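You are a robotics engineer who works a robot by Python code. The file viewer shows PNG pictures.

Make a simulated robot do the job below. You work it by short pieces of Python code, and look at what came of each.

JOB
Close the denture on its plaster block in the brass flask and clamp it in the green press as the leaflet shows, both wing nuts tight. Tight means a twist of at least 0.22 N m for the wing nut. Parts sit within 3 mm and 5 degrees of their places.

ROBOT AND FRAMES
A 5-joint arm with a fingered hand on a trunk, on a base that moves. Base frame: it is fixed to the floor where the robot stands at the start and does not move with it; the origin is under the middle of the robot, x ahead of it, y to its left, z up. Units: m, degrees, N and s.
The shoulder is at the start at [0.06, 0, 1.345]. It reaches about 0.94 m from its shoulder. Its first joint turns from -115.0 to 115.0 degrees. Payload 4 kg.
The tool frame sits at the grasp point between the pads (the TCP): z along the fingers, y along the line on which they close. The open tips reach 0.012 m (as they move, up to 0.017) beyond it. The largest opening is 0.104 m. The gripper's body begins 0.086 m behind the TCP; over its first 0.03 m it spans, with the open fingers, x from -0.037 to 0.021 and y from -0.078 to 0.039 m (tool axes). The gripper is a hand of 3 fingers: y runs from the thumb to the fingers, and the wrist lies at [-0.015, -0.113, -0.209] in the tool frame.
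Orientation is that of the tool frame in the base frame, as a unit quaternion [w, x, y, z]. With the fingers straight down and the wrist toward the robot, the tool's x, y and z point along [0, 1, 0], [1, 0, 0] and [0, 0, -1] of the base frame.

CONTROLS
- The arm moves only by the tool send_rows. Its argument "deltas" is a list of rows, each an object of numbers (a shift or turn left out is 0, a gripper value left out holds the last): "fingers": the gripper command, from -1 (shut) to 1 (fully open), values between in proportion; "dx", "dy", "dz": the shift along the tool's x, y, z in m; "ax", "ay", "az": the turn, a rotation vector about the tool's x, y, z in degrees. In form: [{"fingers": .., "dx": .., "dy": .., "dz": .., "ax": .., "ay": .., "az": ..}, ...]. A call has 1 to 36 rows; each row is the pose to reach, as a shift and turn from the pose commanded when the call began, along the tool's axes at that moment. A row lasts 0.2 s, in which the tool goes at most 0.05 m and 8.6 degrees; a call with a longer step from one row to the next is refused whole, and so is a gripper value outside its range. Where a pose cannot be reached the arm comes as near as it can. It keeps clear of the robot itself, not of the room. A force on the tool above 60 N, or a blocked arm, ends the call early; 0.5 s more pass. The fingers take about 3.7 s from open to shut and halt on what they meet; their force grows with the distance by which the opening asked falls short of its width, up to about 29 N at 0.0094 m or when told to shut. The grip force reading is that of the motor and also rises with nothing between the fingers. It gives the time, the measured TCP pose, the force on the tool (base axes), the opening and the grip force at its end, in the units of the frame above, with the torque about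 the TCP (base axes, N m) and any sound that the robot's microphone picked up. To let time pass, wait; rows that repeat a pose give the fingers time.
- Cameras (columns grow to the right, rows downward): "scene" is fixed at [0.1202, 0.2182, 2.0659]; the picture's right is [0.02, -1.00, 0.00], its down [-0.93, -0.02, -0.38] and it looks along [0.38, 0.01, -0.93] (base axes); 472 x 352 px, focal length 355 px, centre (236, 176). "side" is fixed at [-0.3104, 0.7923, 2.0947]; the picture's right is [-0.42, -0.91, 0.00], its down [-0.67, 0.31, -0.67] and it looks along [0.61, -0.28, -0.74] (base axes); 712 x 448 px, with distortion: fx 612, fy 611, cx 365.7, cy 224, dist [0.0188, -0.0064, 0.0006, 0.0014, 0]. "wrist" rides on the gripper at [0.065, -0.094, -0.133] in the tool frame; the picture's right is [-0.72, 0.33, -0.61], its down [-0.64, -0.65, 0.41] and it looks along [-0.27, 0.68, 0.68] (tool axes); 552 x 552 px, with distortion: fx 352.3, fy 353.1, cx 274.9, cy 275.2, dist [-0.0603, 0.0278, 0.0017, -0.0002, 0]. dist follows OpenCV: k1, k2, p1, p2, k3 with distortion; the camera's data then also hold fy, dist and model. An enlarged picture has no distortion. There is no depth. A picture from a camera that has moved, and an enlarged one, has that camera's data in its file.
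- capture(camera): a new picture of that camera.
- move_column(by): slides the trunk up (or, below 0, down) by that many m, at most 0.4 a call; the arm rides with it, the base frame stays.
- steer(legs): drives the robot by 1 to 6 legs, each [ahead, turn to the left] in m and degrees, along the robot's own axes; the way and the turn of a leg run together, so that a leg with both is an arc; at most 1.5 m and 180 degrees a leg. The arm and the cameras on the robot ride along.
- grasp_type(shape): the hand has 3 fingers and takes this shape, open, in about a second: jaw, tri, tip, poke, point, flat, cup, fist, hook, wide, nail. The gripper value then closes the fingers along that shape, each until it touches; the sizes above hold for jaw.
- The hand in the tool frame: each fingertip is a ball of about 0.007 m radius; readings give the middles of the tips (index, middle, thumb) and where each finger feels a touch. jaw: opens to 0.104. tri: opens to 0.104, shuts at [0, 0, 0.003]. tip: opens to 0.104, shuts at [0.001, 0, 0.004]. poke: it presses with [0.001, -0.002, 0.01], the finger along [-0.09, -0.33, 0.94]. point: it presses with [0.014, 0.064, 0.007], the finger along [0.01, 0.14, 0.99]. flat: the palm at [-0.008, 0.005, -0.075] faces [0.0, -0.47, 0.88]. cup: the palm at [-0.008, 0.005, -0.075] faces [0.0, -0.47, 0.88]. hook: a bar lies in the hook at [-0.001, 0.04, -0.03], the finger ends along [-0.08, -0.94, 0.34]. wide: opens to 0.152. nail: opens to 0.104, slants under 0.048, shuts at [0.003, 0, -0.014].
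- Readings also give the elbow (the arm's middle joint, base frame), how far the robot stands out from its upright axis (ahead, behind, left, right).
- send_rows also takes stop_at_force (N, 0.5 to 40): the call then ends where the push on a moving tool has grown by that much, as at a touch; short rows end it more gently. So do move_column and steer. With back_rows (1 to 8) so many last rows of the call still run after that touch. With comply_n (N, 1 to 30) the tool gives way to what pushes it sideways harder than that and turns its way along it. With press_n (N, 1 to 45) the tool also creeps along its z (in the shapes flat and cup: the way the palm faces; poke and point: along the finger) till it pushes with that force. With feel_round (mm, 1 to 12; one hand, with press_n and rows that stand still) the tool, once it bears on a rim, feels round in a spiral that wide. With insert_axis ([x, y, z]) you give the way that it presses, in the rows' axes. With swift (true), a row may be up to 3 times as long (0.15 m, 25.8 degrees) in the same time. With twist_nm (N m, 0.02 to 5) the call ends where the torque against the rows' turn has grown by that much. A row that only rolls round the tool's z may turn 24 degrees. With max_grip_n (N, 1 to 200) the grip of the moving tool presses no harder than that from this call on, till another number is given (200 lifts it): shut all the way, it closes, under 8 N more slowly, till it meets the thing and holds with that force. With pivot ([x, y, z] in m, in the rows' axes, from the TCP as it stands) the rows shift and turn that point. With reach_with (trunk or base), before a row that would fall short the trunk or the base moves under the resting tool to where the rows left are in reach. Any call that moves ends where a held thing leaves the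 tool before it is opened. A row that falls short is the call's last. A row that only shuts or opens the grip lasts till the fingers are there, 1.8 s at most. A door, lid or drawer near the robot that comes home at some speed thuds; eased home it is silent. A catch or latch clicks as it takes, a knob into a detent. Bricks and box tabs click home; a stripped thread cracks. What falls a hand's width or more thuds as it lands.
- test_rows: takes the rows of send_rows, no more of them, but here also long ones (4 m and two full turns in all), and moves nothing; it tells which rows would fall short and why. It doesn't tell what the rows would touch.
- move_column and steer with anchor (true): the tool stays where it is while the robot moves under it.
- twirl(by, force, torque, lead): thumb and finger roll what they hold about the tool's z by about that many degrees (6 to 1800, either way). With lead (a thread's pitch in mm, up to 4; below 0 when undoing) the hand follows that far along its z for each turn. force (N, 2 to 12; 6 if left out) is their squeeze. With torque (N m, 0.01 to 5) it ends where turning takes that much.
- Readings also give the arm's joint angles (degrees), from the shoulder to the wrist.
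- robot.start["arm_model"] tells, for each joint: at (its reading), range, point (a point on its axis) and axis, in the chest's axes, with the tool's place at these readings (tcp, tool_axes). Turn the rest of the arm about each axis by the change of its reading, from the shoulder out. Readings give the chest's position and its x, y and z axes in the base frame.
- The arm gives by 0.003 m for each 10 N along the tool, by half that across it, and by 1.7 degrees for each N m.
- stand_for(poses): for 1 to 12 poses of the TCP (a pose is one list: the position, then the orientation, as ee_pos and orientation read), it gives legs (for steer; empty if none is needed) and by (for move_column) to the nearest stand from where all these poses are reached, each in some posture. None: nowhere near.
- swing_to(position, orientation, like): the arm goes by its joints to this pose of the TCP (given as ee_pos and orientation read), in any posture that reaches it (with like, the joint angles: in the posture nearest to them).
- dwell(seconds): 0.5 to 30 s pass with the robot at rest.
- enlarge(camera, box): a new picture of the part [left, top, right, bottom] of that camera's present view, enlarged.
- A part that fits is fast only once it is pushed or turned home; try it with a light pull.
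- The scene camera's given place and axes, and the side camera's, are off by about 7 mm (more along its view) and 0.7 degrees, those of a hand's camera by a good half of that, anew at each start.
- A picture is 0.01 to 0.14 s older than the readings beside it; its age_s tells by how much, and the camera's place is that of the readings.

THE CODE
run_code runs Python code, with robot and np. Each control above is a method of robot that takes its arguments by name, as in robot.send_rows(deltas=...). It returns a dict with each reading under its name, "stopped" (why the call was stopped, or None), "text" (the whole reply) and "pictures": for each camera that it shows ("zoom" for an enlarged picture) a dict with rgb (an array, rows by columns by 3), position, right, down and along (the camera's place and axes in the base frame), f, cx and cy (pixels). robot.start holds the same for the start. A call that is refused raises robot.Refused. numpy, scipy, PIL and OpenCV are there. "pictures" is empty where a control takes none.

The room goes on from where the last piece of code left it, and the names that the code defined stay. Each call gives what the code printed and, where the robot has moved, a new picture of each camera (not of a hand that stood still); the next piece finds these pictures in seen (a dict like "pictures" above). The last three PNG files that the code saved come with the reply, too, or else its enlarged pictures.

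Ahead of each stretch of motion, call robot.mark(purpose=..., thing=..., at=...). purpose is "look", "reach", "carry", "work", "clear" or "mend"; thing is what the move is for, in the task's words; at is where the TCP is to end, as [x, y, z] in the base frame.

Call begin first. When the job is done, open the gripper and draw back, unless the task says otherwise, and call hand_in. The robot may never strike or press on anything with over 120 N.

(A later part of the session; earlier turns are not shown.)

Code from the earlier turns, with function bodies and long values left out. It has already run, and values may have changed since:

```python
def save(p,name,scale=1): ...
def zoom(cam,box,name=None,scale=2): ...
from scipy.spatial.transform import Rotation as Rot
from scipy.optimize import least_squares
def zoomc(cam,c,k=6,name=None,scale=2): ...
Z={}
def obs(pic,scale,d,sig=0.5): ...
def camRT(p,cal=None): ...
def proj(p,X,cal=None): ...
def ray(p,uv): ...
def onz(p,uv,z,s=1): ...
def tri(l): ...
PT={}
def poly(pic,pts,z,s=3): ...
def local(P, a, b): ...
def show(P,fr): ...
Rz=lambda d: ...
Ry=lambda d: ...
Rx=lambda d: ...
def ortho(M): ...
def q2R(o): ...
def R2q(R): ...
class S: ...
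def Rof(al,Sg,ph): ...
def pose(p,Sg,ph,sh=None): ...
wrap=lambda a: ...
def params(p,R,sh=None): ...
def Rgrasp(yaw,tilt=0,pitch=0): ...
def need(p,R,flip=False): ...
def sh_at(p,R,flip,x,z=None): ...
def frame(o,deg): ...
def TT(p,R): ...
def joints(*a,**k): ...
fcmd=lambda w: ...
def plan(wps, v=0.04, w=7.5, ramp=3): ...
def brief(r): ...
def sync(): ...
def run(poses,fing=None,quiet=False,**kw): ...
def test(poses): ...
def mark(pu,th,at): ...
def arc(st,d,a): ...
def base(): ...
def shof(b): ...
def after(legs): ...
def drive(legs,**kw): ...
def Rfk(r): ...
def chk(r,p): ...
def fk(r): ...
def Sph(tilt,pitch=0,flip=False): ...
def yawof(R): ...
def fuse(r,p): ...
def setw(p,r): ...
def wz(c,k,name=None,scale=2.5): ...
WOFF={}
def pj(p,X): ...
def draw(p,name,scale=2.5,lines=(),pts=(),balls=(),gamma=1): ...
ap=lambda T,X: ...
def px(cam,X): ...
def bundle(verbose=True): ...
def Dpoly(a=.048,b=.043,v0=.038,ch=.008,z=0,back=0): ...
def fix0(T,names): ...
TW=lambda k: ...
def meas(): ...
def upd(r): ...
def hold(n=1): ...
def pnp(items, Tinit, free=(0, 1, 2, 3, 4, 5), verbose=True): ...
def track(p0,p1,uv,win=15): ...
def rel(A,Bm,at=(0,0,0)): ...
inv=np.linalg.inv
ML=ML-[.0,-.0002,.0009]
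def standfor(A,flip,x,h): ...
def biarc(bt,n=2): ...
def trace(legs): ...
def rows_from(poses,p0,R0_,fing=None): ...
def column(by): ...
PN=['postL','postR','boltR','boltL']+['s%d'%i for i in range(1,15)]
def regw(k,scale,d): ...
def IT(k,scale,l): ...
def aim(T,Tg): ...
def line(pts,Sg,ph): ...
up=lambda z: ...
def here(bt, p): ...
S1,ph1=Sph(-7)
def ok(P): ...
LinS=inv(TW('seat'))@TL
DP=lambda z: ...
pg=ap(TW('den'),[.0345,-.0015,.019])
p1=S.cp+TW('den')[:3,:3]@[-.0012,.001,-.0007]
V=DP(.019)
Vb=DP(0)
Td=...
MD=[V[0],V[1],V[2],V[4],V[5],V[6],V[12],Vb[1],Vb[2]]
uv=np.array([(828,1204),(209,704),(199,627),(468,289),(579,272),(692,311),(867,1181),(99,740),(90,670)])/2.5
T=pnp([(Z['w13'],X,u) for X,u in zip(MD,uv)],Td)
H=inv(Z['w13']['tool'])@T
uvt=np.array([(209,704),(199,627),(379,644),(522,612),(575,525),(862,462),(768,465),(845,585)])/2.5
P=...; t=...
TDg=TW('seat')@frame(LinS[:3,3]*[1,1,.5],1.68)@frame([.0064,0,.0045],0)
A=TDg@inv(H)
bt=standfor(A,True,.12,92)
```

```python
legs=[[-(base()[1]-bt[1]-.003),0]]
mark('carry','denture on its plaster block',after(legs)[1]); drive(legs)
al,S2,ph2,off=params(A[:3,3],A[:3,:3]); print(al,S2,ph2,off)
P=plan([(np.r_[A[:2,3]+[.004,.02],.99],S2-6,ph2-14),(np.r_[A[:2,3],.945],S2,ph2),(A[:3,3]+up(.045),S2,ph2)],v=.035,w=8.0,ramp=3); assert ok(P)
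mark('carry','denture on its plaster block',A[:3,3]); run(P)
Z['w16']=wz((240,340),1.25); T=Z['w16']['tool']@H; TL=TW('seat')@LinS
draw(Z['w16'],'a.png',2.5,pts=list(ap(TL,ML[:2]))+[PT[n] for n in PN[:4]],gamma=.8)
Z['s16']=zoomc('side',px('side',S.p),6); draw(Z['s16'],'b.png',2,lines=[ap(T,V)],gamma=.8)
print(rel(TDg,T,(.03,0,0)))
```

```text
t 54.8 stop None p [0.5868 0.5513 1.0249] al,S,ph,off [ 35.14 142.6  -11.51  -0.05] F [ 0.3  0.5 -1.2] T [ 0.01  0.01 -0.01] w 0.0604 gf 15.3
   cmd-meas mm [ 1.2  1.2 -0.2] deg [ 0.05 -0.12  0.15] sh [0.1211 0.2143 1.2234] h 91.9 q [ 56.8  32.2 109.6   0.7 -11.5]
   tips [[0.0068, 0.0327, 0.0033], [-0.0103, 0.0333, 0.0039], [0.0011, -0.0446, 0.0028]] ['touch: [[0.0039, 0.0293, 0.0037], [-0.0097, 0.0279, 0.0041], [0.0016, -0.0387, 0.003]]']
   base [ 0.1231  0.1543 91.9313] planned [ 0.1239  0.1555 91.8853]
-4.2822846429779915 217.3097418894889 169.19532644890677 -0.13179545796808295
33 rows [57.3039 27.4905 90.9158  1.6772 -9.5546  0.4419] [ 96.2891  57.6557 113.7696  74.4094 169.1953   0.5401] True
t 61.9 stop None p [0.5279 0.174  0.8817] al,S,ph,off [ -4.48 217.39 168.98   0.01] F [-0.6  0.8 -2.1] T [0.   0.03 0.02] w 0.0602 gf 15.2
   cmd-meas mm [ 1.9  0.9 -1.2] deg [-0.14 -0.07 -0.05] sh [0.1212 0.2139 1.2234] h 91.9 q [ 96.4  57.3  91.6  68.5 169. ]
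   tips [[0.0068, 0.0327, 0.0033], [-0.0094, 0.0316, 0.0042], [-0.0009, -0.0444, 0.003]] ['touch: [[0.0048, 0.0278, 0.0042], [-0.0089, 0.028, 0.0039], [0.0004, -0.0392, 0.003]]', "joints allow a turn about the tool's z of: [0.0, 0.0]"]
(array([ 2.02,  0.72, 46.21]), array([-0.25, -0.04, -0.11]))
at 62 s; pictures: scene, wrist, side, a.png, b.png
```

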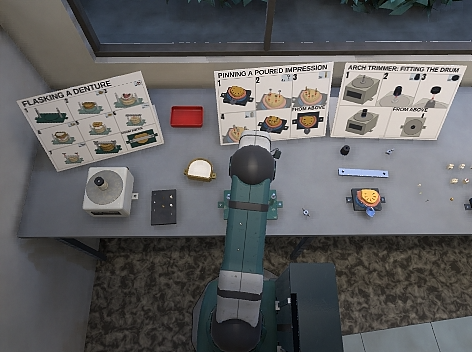

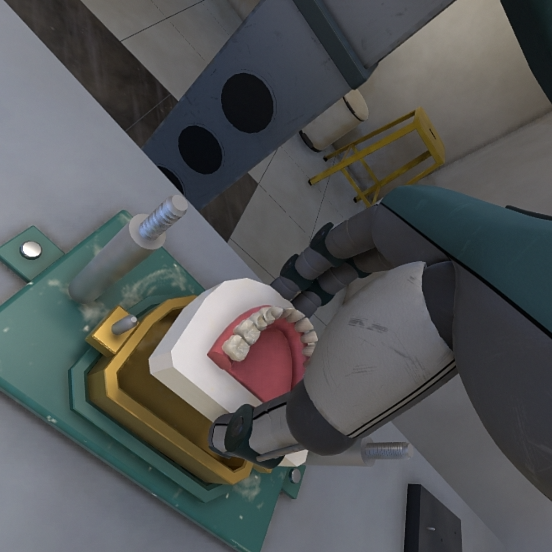

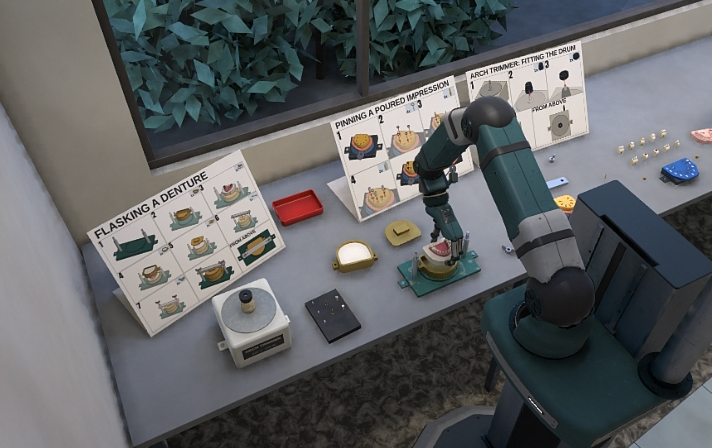

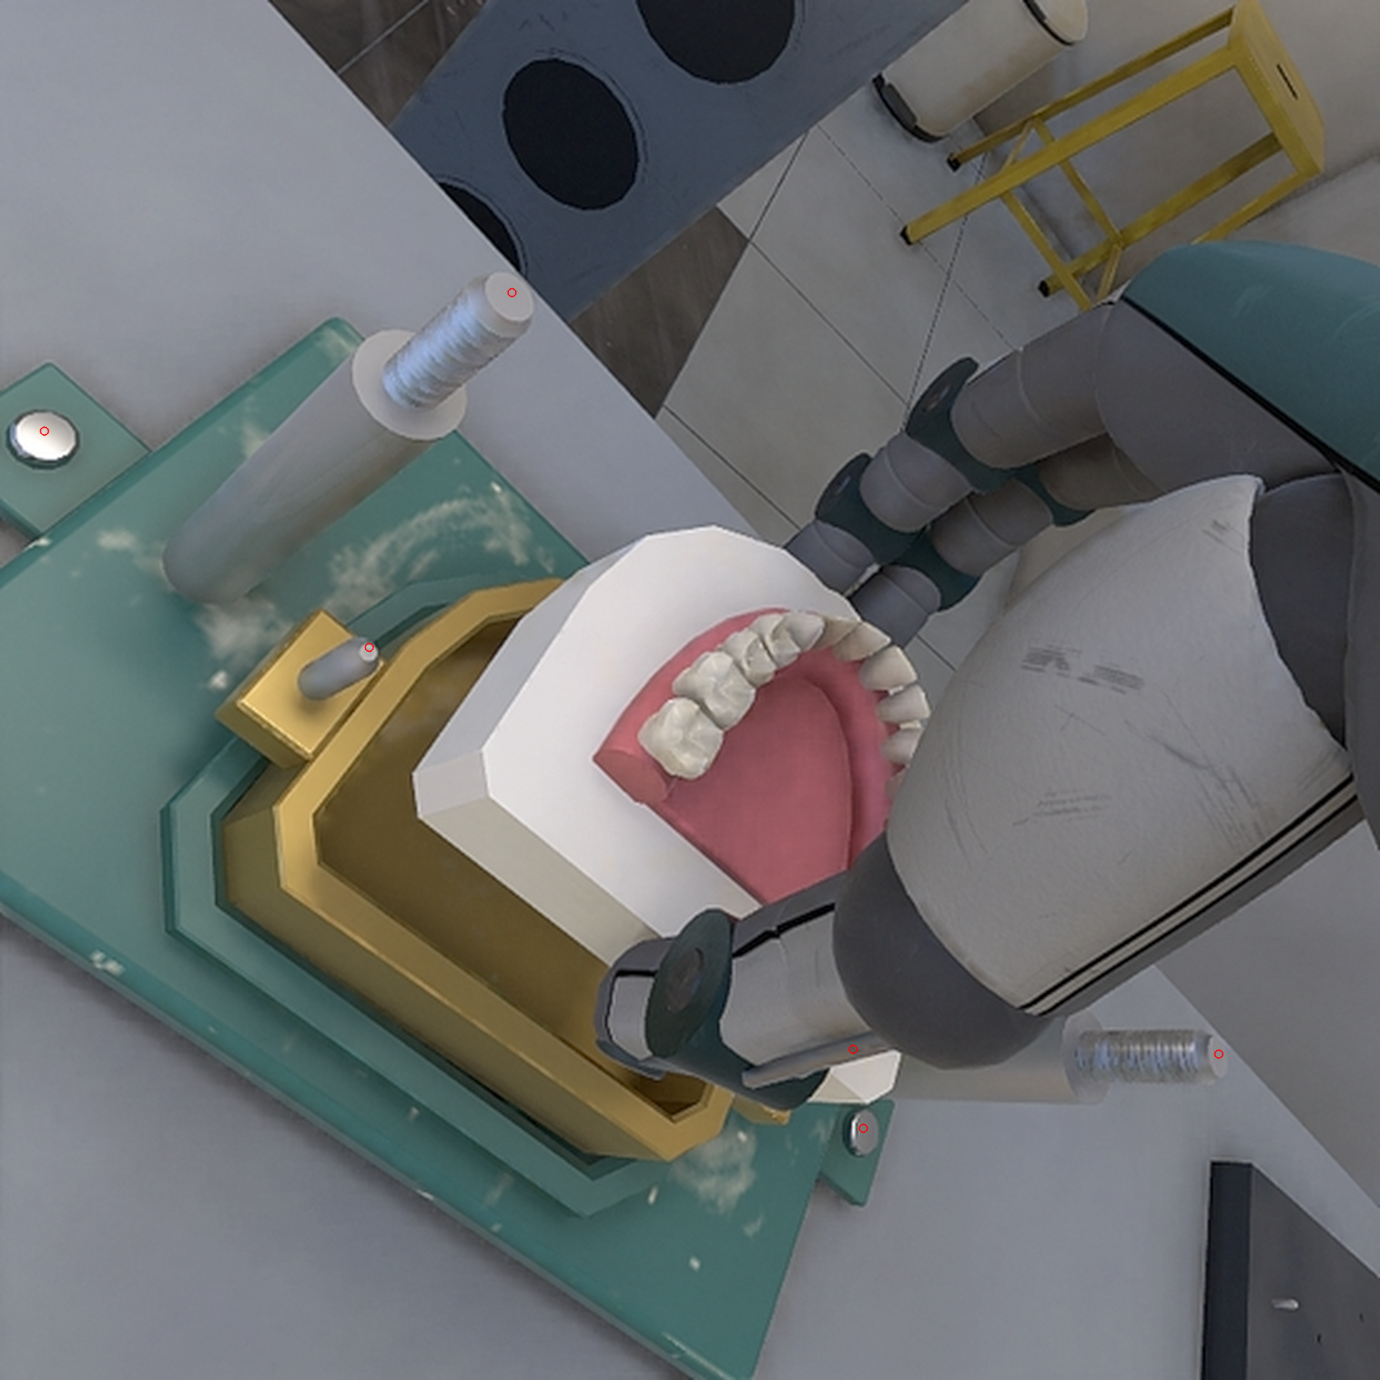

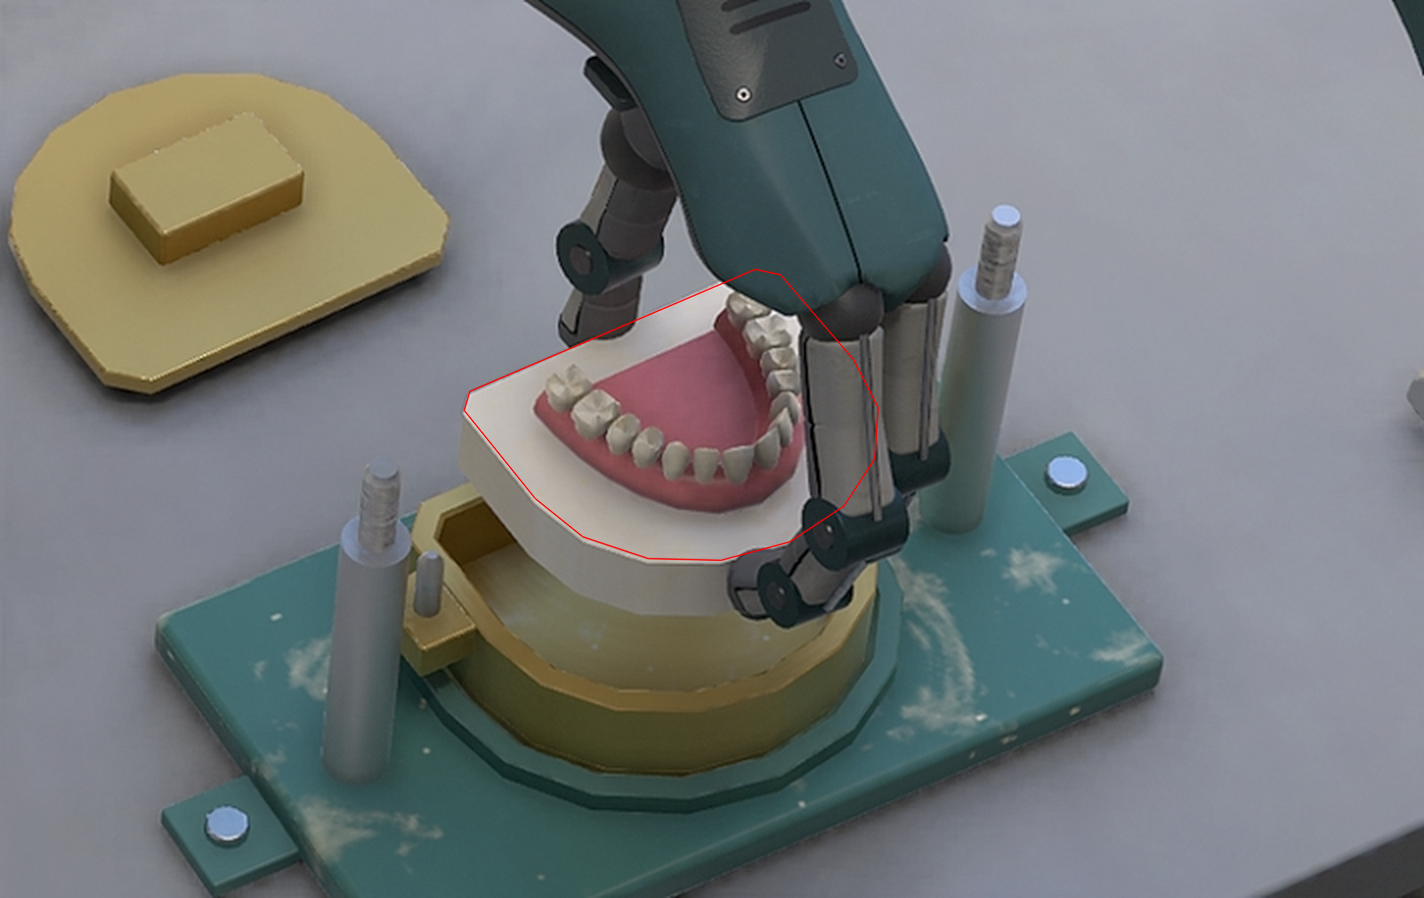

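```python
regw('w16',2.5,dict(postR=(510,297),boltR=(45,435),boltL=(862,1133),s7=(695,1264),s14=(497,488),postL=(1217,1057)))
F=Dpoly(z=.026)
TL=pnp(IT('s10',2,[(ML[0],(904,232)),(ML[1],(485,414))])+IT('c10',3,[(ML[0],(995,378)),(ML[1],(445,394.5)),(ML[2],(827,455)),(ML[3],(795,505)),(ML[4],(803.5,589)),(ML[5],(668,569))])+IT('w16',2.5,[(ML[0],(368,652)),(F[2],(275,806)),(F[1],(281,888)),(F[0],(668,1161)),(F[12],(719,1137))]),TL)
print(rel(TW('seat'),TL,(.04,0,0)))
from scipy.ndimage import map_coordinates,gaussian_filter
def efit(specs,Tinit,free=(0,1,2,3,4,5),par0=(),R=(4,2.5,1.5),verbose=True,minstr=4):
    # specs: (picture, function(par)->list of (a,b) segments in the part's frame)
    nf=len(free)
    def mk(x):
        v=np.zeros(6); v[list(free)]=x[:nf]; return Tinit@TT(v[:3],Rot.from_rotvec(v[3:]).as_matrix())
    x=np.r_[np.zeros(nf),par0]
    for rad in R:
        D=[]
        for p,fn in specs:
            if '_g' not in p: p['_g']=gaussian_filter(p['rgb'].astype(float),(.6,.6,0))
            sg=np.array(fn(x[nf:])); ii=[];tt=[];nn=[];qq=[]
            for i,(a,b) in enumerate(sg):
                ua,ub=pj(p,ap(mk(x),[a,b])); L=np.linalg.norm(ub-ua); n=np.array([-(ub-ua)[1],(ub-ua)[0]])/L
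                for t in np.linspace(.12,.88,int(np.clip(L/5,2,10))):
                    u=pj(p,ap(mk(x),a+t*(b-a))); s=np.arange(-rad-.5,rad+.51,.125); c=u+s[:,None]*n-.5
                    if c.min()<1 or c[:,0].max()>p['rgb'].shape[1]-2 or c[:,1].max()>p['rgb'].shape[0]-2: continue
                    v=np.stack([np.mean([map_coordinates(p['_g'][...,k],(c+o*np.array([n[1],-n[0]])).T[::-1],order=1) for o in (-1,0,1)],0) for k in range(3)],1)
                    g=np.linalg.norm(v[8:]-v[:-8],axis=1); j=g.argmax()
                    if g[j]<minstr or j==0 or j==len(g)-1: continue
                    w=np.clip(g-.7*g[j],0,None)*(np.abs(np.arange(len(g))-j)<10); ii.append(i);tt.append(t);nn.append(n);qq.append(u+n*(w@s[4:-4])/w.sum())
            if ii: D.append((p,fn,np.array(ii),np.array(tt)[:,None],np.array(nn),np.array(qq)))
        def f(x,sp=False):
            r=[]
            for p,fn,ii,tt,nn,qq in D:
                sg=np.array(fn(x[nf:])); r.append(((pj(p,ap(mk(x),sg[ii,0]+tt*(sg[ii,1]-sg[ii,0])))-qq)*nn).sum(1))
            return r if sp else np.concatenate(r)
        x=least_squares(f,x,x_scale=.001,loss='cauchy',f_scale=.5).x
    if verbose: print('efit',[(len(r),round(float(np.median(np.abs(r))),2)) for r in f(x,True)],'par mm',x[nf:]*1000)
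    return mk(x)
def segs(Pl,ids): return [(Pl[i],Pl[(i+1)%len(Pl)]) for i in ids]
def part(a,b,t0,t1): return (a+t0*(b-a),a+t1*(b-a))
def Doff(d,z):
    Pq=Dpoly()[:,:2]; E=np.roll(Pq,-1,0)-Pq; N=np.c_[E[:,1],-E[:,0]]; N/=np.linalg.norm(N,axis=1)[:,None]
    if (N[0]@[1,0])<0: N=-N
    Q=np.array([np.linalg.solve([N[i-1],N[i]],[N[i-1]@Pq[i]+d,N[i]@Pq[i]+d]) for i in range(13)]); return np.c_[Q,np.full(13,z)]
print(Doff(.0065,0)[:8]*1000)
T=pnp(IT('w16',2.5,[(V[1],(490,797)),(V[2],(483,747)),(V[4],(652,534)),(V[5],(714,526)),(V[6],(783,548)),(V[0],(867,1103)),(V[12],(891,1089)),(Vb[1],(419,816)),(Vb[2],(413,774))])+IT('s16',2,[(V[0],(470,392)),(V[12],(463,412)),(V[11],(534,499)),(V[10],(582,539)),(V[9],(648,560)),(V[8],(722,563))]),T)
T=T@frame([-.0065,0,0],0); print('click',rel(TL,T,(.04,0,0)))
def dw(par):
    t=Doff(par[0],par[1]); b=Doff(par[0],0); return segs(t,[1,2,4,5,12])+segs(b,[1,2])+[part(t[1],t[0],0,.45),part(b[1],b[0],0,.45),(t[1],b[1]),(t[2],b[2])]
def ds(par):
    t=Doff(par[0],par[1]); b=Doff(par[0],0); return segs(t,[8,9,10,11,12])+segs(b,[8,9,10,11])+[part(t[0],t[1],0,.8)]
T2=efit([(Z['w16'],dw),(Z['s16'],ds)],T,par0=[.0065,.019]); print('edge',rel(TL,T2,(.04,0,0)))
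TL2=efit([(Z['c10'],lambda q:segs(F,range(2,13))),(Z['s10'],lambda q:segs(F,[0,1,3,4,5,6,7,8,9,10])),(Z['w16'],lambda q:segs(F,[0,1,3,4,12]))],TL); print(rel(TW('seat'),TL2,(.04,0,0)),rel(TL2,T2,(.04,0,0)))
```

```text
reg [ 0.0002 -0.0001 -0.0002  0.0029  0.0001  0.0005] [ 0.2  0.1 -0.4  0.1  0.2 -0.3 -0.5 -0.3  0.2 -0.2  0.2  0.3]
pnp res [0.9 1.6 0.4 0.4 0.3 0.7 0.5 0.2 1.9 0.9 1.4 0.4 0.7]
(array([0.57, 0.82, 0.04]), array([ 0.09, -0.14,  1.4 ]))
[[  6.5    -37.3076   0.    ]
 [  6.5     37.3076   0.    ]
 [ 10.6924  41.5      0.    ]
 [ 37.287   41.5      0.    ]
 [ 51.6861  38.3028   0.    ]
 [ 63.4887  29.4995   0.    ]
 [ 71.5369  16.054    0.    ]
 [ 74.3976   0.       0.    ]]
pnp res [1.2 0.3 1.8 1.1 1.4 0.4 0.3 1.7 1.5 0.6 0.2 1.  0.3 0.2 1.1]
click (array([ 2.22,  0.97, 51.41]), array([0.97, 0.69, 0.47]))
efit [(61, 0.2), (67, 0.25)] par mm [ 6.7134 17.8991]
edge (array([ 2.01,  0.6 , 51.49]), array([0.5 , 1.82, 0.6 ]))
efit [(63, 0.68), (69, 0.24), (32, 0.67)] par mm []
(array([ 0.61,  1.13, -1.05]), array([0.24, 0.3 , 1.44])) (array([ 1.56,  0.44, 52.6 ]), array([0.34, 1.37, 0.55]))
at 62 s; pictures: none, as the robot has not moved
```

```python
def dsc(par):
    t=Doff(par[0],par[1]); b=Doff(par[0],0); return segs(t,range(13))+segs(b,[0,1,12])
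def dsi(par):
    t=Doff(par[0],par[1]); b=Doff(par[0],0); return segs(t,range(13))+segs(b,[0,1,2,3])
Tq=efit([(Z['den_sc'],dsc),(Z['den_si'],dsi)],TW('den')@frame([-.0065,0,0],0),free=(0,1,2,5),par0=[.0065,.019]); print(Tq[:3,3])
Tq=efit([(Z['w12'],dw),(Z['w11b'],lambda q:dsi(q)[:-1])],Td@frame([-.0065,0,0],0),free=(0,1,2,5),par0=[.0065,.019]); print(Tq[:3,3])
def fl(ids,inner=()):
    return lambda q:segs(Doff(q[0],.0255),ids)+segs(Doff(q[1],.0255),inner)
TL2=efit([(Z['c10'],fl(range(3,13),range(3,11))),(Z['s10'],fl([0,1,3,4,5,6,7,8,9,10],[5,6,7,8,9,10,11])),(Z['w16'],fl([0,1,3,4,12],[0,1]))],TL,free=(0,1,2,5),par0=[0,.005]); print(rel(TW('seat'),TL2,(.04,0,0)))
for hh in (.018,.0185,.019):
    T2=efit([(Z['w16'],lambda q:dw([.0067,hh])),(Z['s16'],lambda q:ds([.0067,hh]))],T2); print('edge',rel(TL2,T2,(.04,0,0)))
draw(Z['w16'],'a.png',2.5,lines=[ap(TL2,Doff(0,.0255)),ap(T2,Doff(.0067,.019)),ap(T2,Doff(.0067,0))])
```

```text
efit [(78, 0.21), (118, 0.29)] par mm [ 6.3082 17.8255]
[0.5226 0.8204 0.8024]
efit [(79, 0.4), (119, 0.3)] par mm [ 6.3961 17.9037]
[0.5226 0.8194 0.8032]
efit [(91, 0.26), (115, 0.29), (46, 0.52)] par mm [-0.2807  4.5555]
(array([1.14, 0.84, 0.  ]), array([ 0.09, -0.14,  1.55]))
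efit [(61, 0.22), (67, 0.21)] par mm []
edge (array([ 1.47,  0.59, 51.5 ]), array([0.5 , 1.84, 0.48]))
efit [(46, 0.16), (68, 0.15)] par mm []
edge (array([ 1.48,  0.81, 51.37]), array([0.87, 2.19, 0.65]))
efit [(47, 0.28), (65, 0.06)] par mm []
edge (array([ 1.36,  1.6 , 51.48]), array([2.37, 2.5 , 1.16]))
at 62 s; pictures: a.png
```

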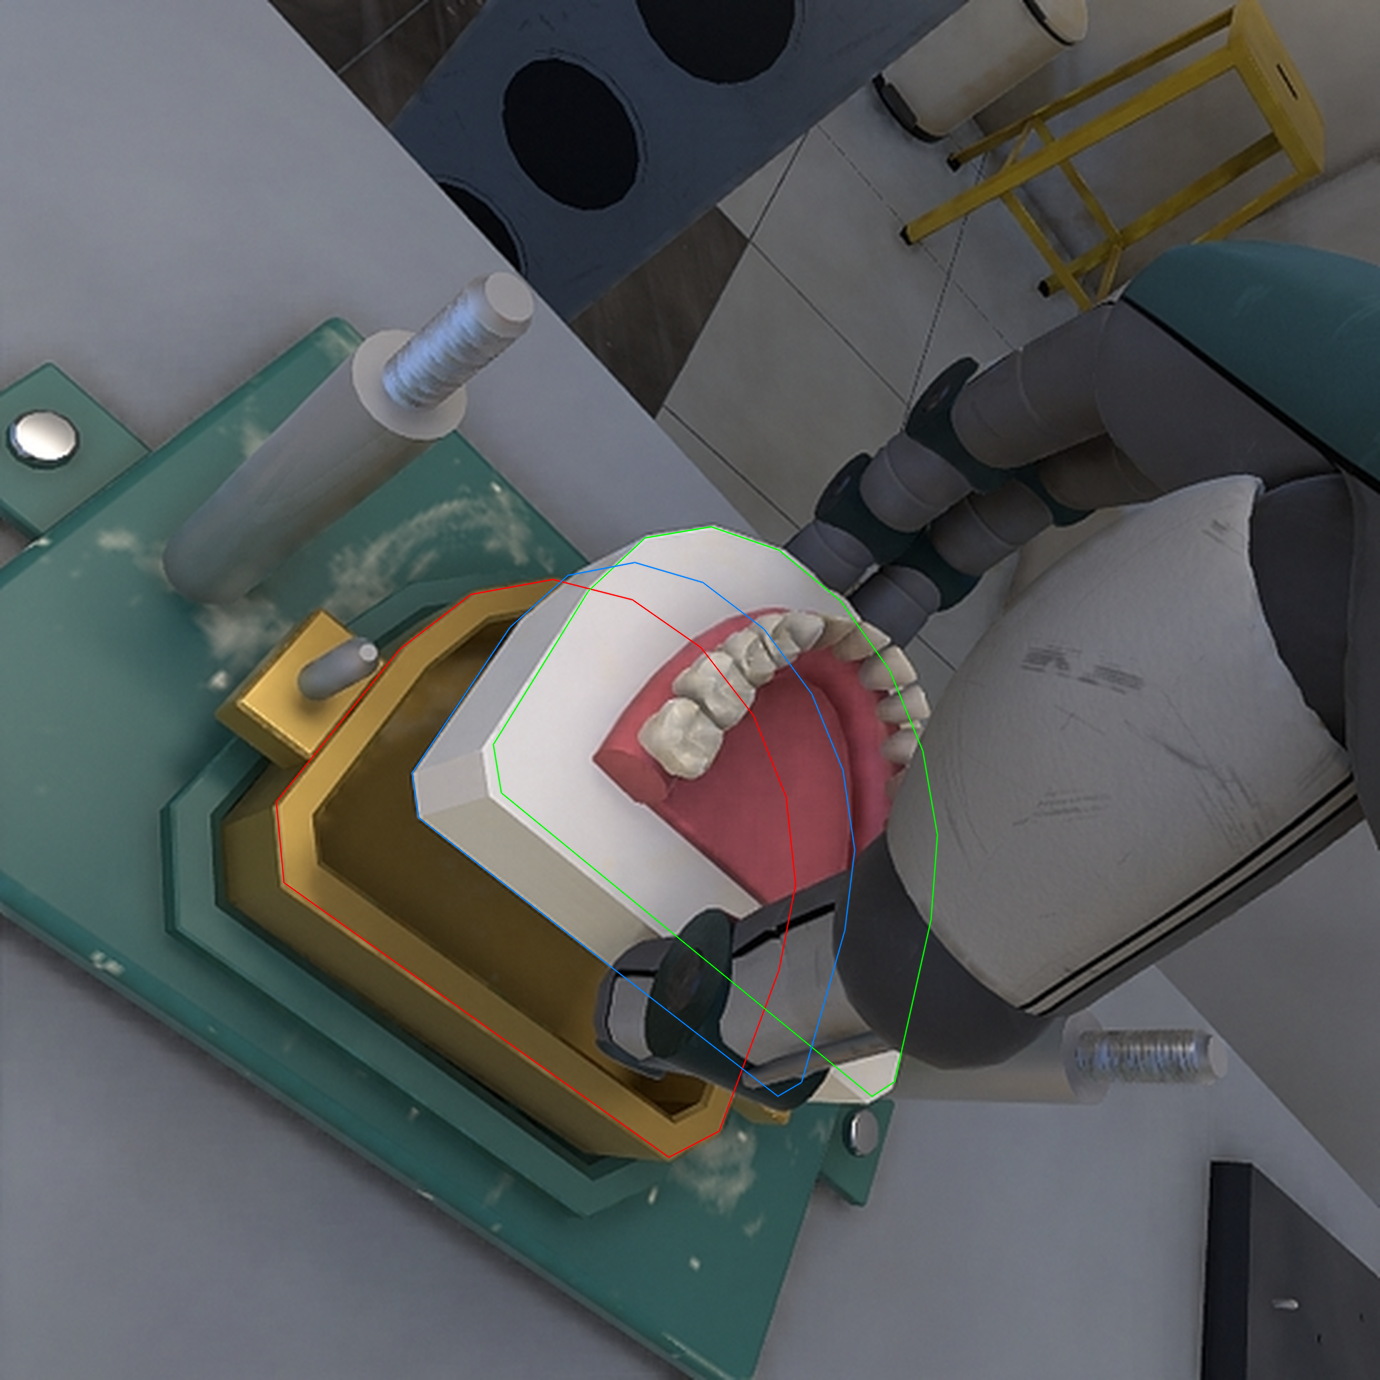

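```python
TL=TL2
Dt=Doff(.0064,.018); Db=Doff(.0064,0)
T=pnp(IT('w16',2.5,[(Dt[1],(490,797)),(Dt[2],(483,747)),(Dt[4],(652,534)),(Dt[5],(714,526)),(Dt[6],(783,548)),(Dt[0],(867,1103)),(Dt[12],(891,1089)),(Db[1],(419,816)),(Db[2],(413,774))])+IT('s16',2,[(Dt[0],(470,392)),(Dt[12],(463,412)),(Dt[11],(534,499)),(Dt[10],(582,539)),(Dt[9],(648,560)),(Dt[8],(722,563))]),T); print(rel(TL,T,(.04,0,0)))
T=efit([(Z['w16'],lambda q:dw([.0064,.018])),(Z['s16'],lambda q:ds([.0064,.018]))],T); print('edge',rel(TL,T,(.04,0,0)))
H=inv(Z['w16']['tool'])@T
p,Sg,ph=aim(T,TL@frame([0,0,.029],0))
P=plan([(p,Sg,ph)],v=.008,ramp=2); assert ok(P); run(P)
Z['w17']=wz((240,340),1.25); Z['s17']=zoomc('side',px('side',S.p),6)
WOFF[tuple(Z['w17']['position'])]=WOFF[tuple(Z['w16']['position'])]
T=Z['w17']['tool']@H
draw(Z['w17'],'a.png',2.5,pts=list(ap(TL,ML[:2]))+[PT[n] for n in PN[:4]],gamma=.8)
draw(Z['s17'],'b.png',2,lines=[ap(T,Dt)],gamma=.8)
print(rel(TL,T,(.04,0,0)))
```

```text
pnp res [1.1 0.9 3.1 0.7 0.1 0.2 0.9 0.9 1.8 1.2 1.4 1.4 0.5 0.6 1.8]
(array([ 1.39,  1.65, 52.81]), array([2.13, 0.97, 0.91]))
efit [(68, 0.61), (68, 0.27)] par mm []
edge (array([ 1.95,  0.73, 52.01]), array([0.47, 1.46, 1.09]))
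aim [0.5321 0.1756 0.8576] [ -4.55 218.82 169.74   0.75]
4 rows [ 96.0561  58.3658  87.1462  68.8517 169.3148   0.5423] [ 96.2021  62.0239  90.3435  69.6468 169.7418   0.5543] True
t 63.1 stop None p [0.5293 0.1742 0.8589] al,S,ph,off [ -4.36 218.73 169.58  -0.03] F [ 0.3 -0.7 -1.6] T [-0.01  0.03 -0.01] w 0.0602 gf 15.0
   cmd-meas mm [ 2.8  1.4 -1.4] deg [-0.08  0.09  0.09] sh [0.1211 0.214  1.2234] h 91.9 q [ 96.2  61.5  88.1  69.1 169.6]
   tips [[0.0068, 0.0327, 0.0033], [-0.0094, 0.0316, 0.0042], [-0.0009, -0.0444, 0.003]] ['touch: [[0.0044, 0.0283, 0.0036], [-0.0092, 0.0281, 0.0038], [0.0005, -0.039, 0.0024]]', "joints allow a turn about the tool's z of: [0.0, 0.0]"]
(array([ 0.86,  0.61, 29.1 ]), array([0.66, 0.07, 0.77]))
at 63 s; pictures: scene, wrist, side, a.png, b.png
```

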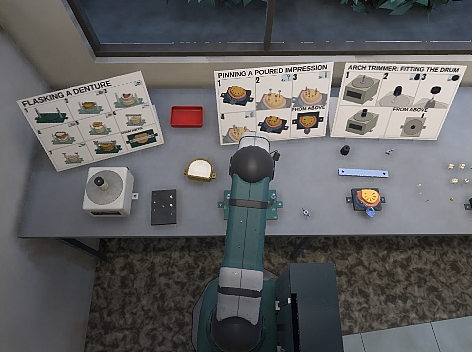

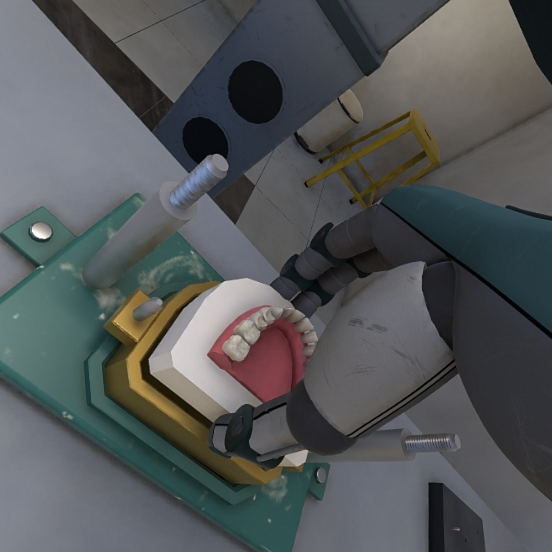

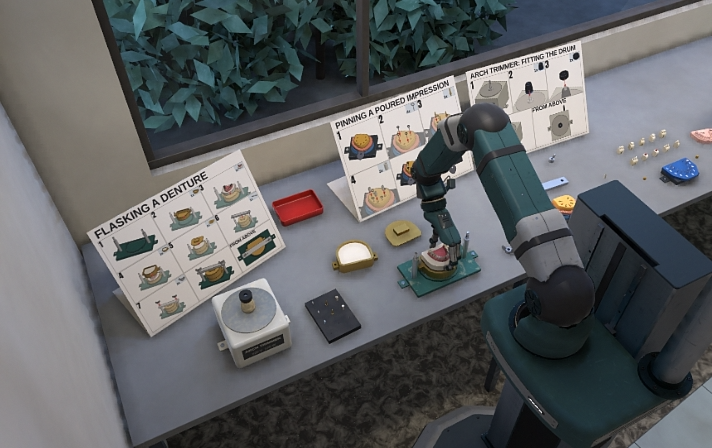

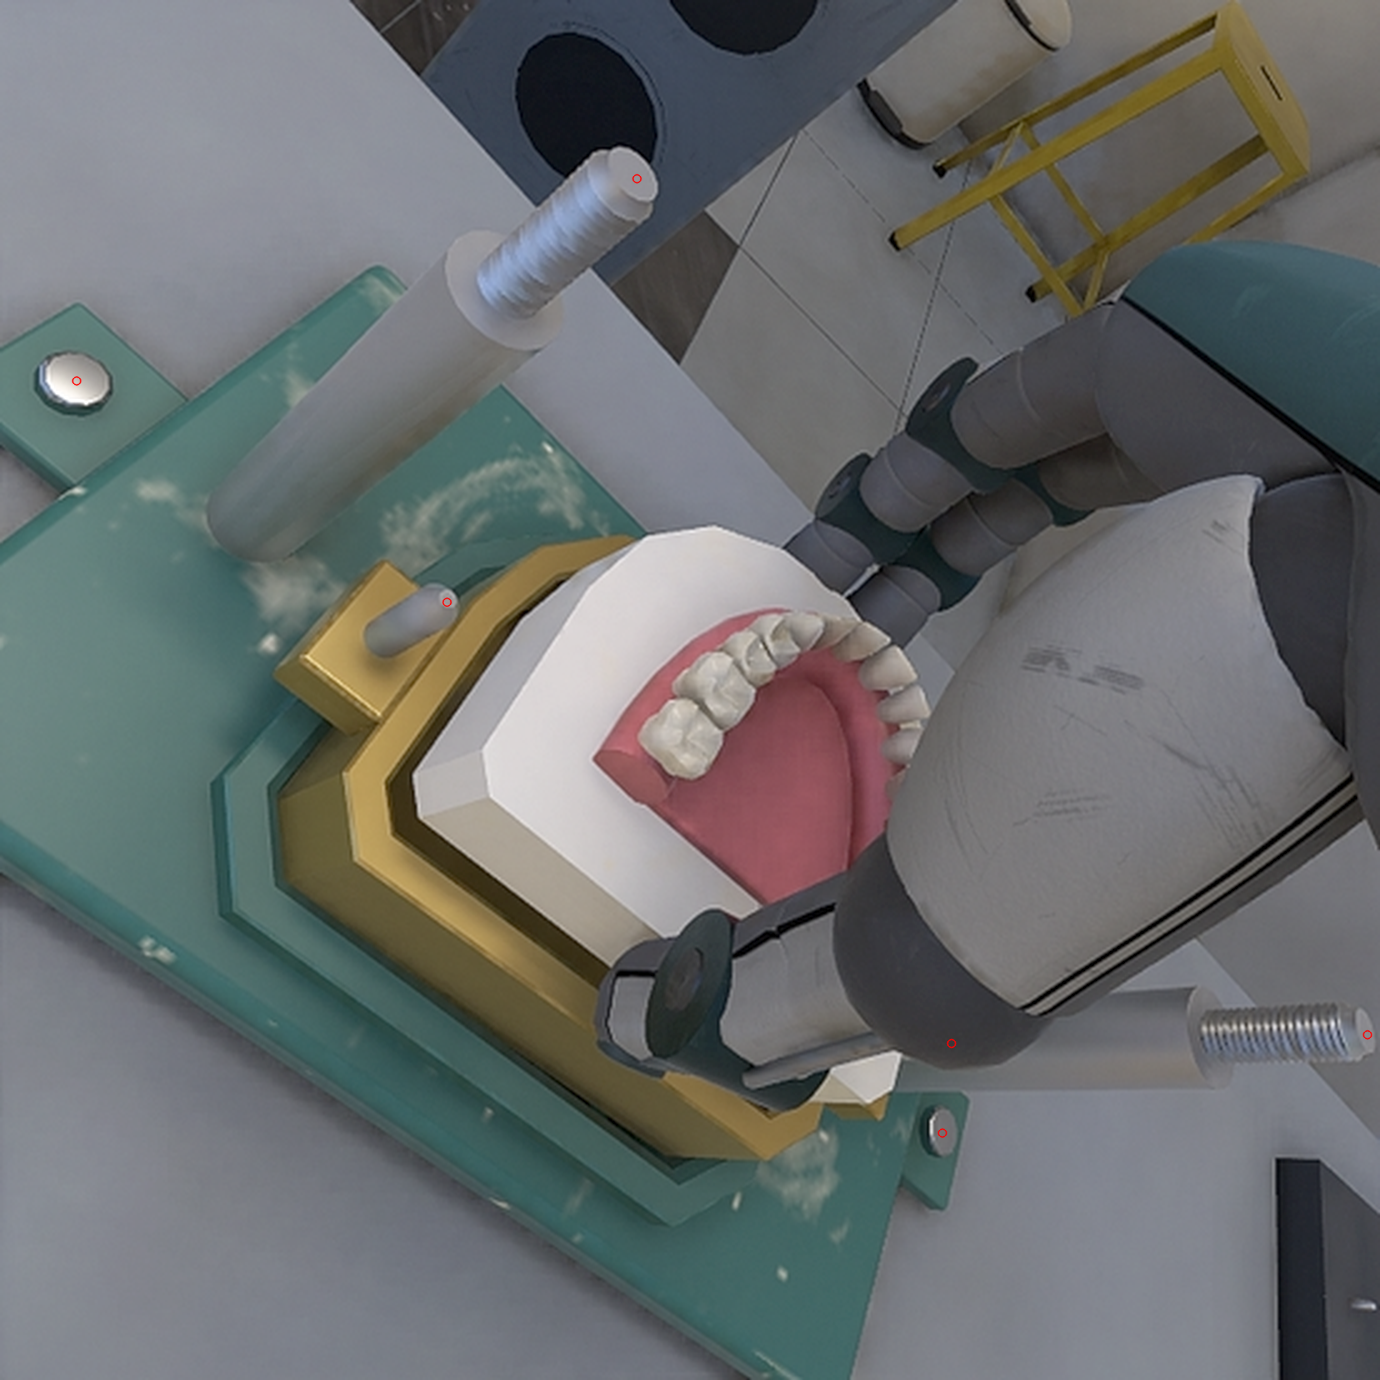

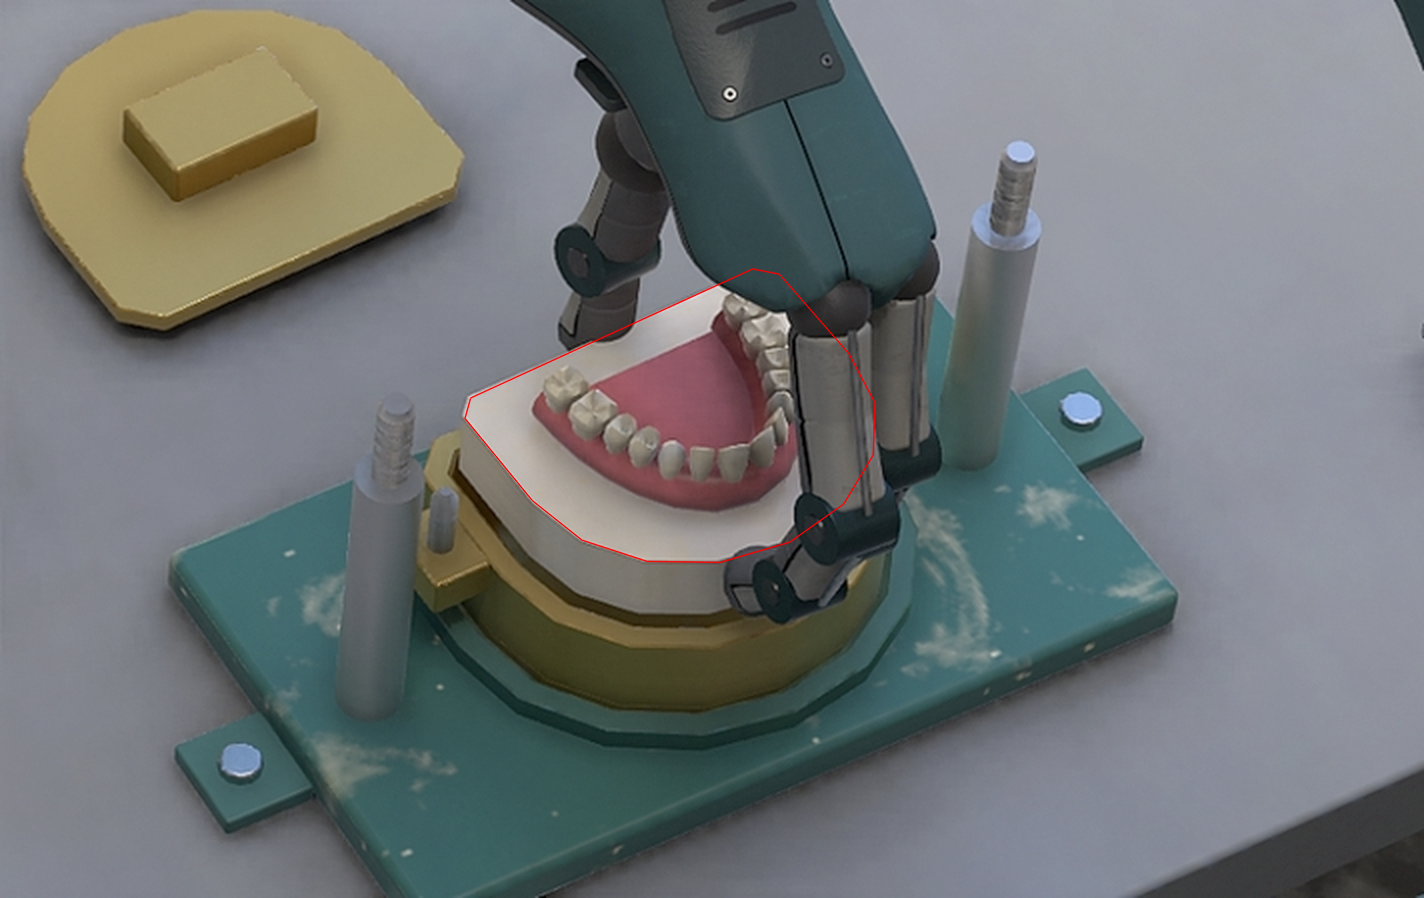

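```python
p=S.cp+[.0006,.0004,0]; z0=S.p[2]
mark('carry','denture on its plaster block',p-up(.012))
r=run(line([p-up(z) for z in np.arange(.0015,.0145,.0015)],Sg,ph),stop_at_force=5); print('sank',z0-S.p[2])
Z['w18']=wz((240,340),1.25,'a.png'); Z['s18']=zoomc('side',px('side',S.p),6,'b.png')
```

```text
t 65.4 stop stopped in row 9: the force on the tool changed by as much as was asked; the commanded pose now lies on the row's line, as far along as the tool got p [0.5294 0.1746 0.8493] al,S,ph,off [ -4.27 218.82 169.71  -0.02] F [-0.6  0.3 -0.5] T [0.   0.03 0.  ] w 0.0604 gf 14.5
   cmd-meas mm [ 3.3  1.4 -5.2] deg [-0.   -0.01  0.15] sh [0.121  0.2138 1.2233] h 91.9 q [ 96.2  62.9  87.1  68.8 169.7]
   tips [[0.0042, 0.0331, 0.0041], [-0.0104, 0.0326, 0.0042], [-0.0009, -0.0444, 0.003]] ['touch: [[0.0041, 0.0289, 0.005], [-0.0094, 0.0281, 0.0048], [0.0003, -0.039, 0.0026]]', "joints allow a turn about the tool's z of: [0.0, 0.0]", "stopped in row 9: the force on the tool changed by as much as was asked; the commanded pose now lies on the row's line, as far along as the tool got"]
sank 0.009666191365012677
at 65 s; pictures: scene, wrist, side, a.png, b.png
```

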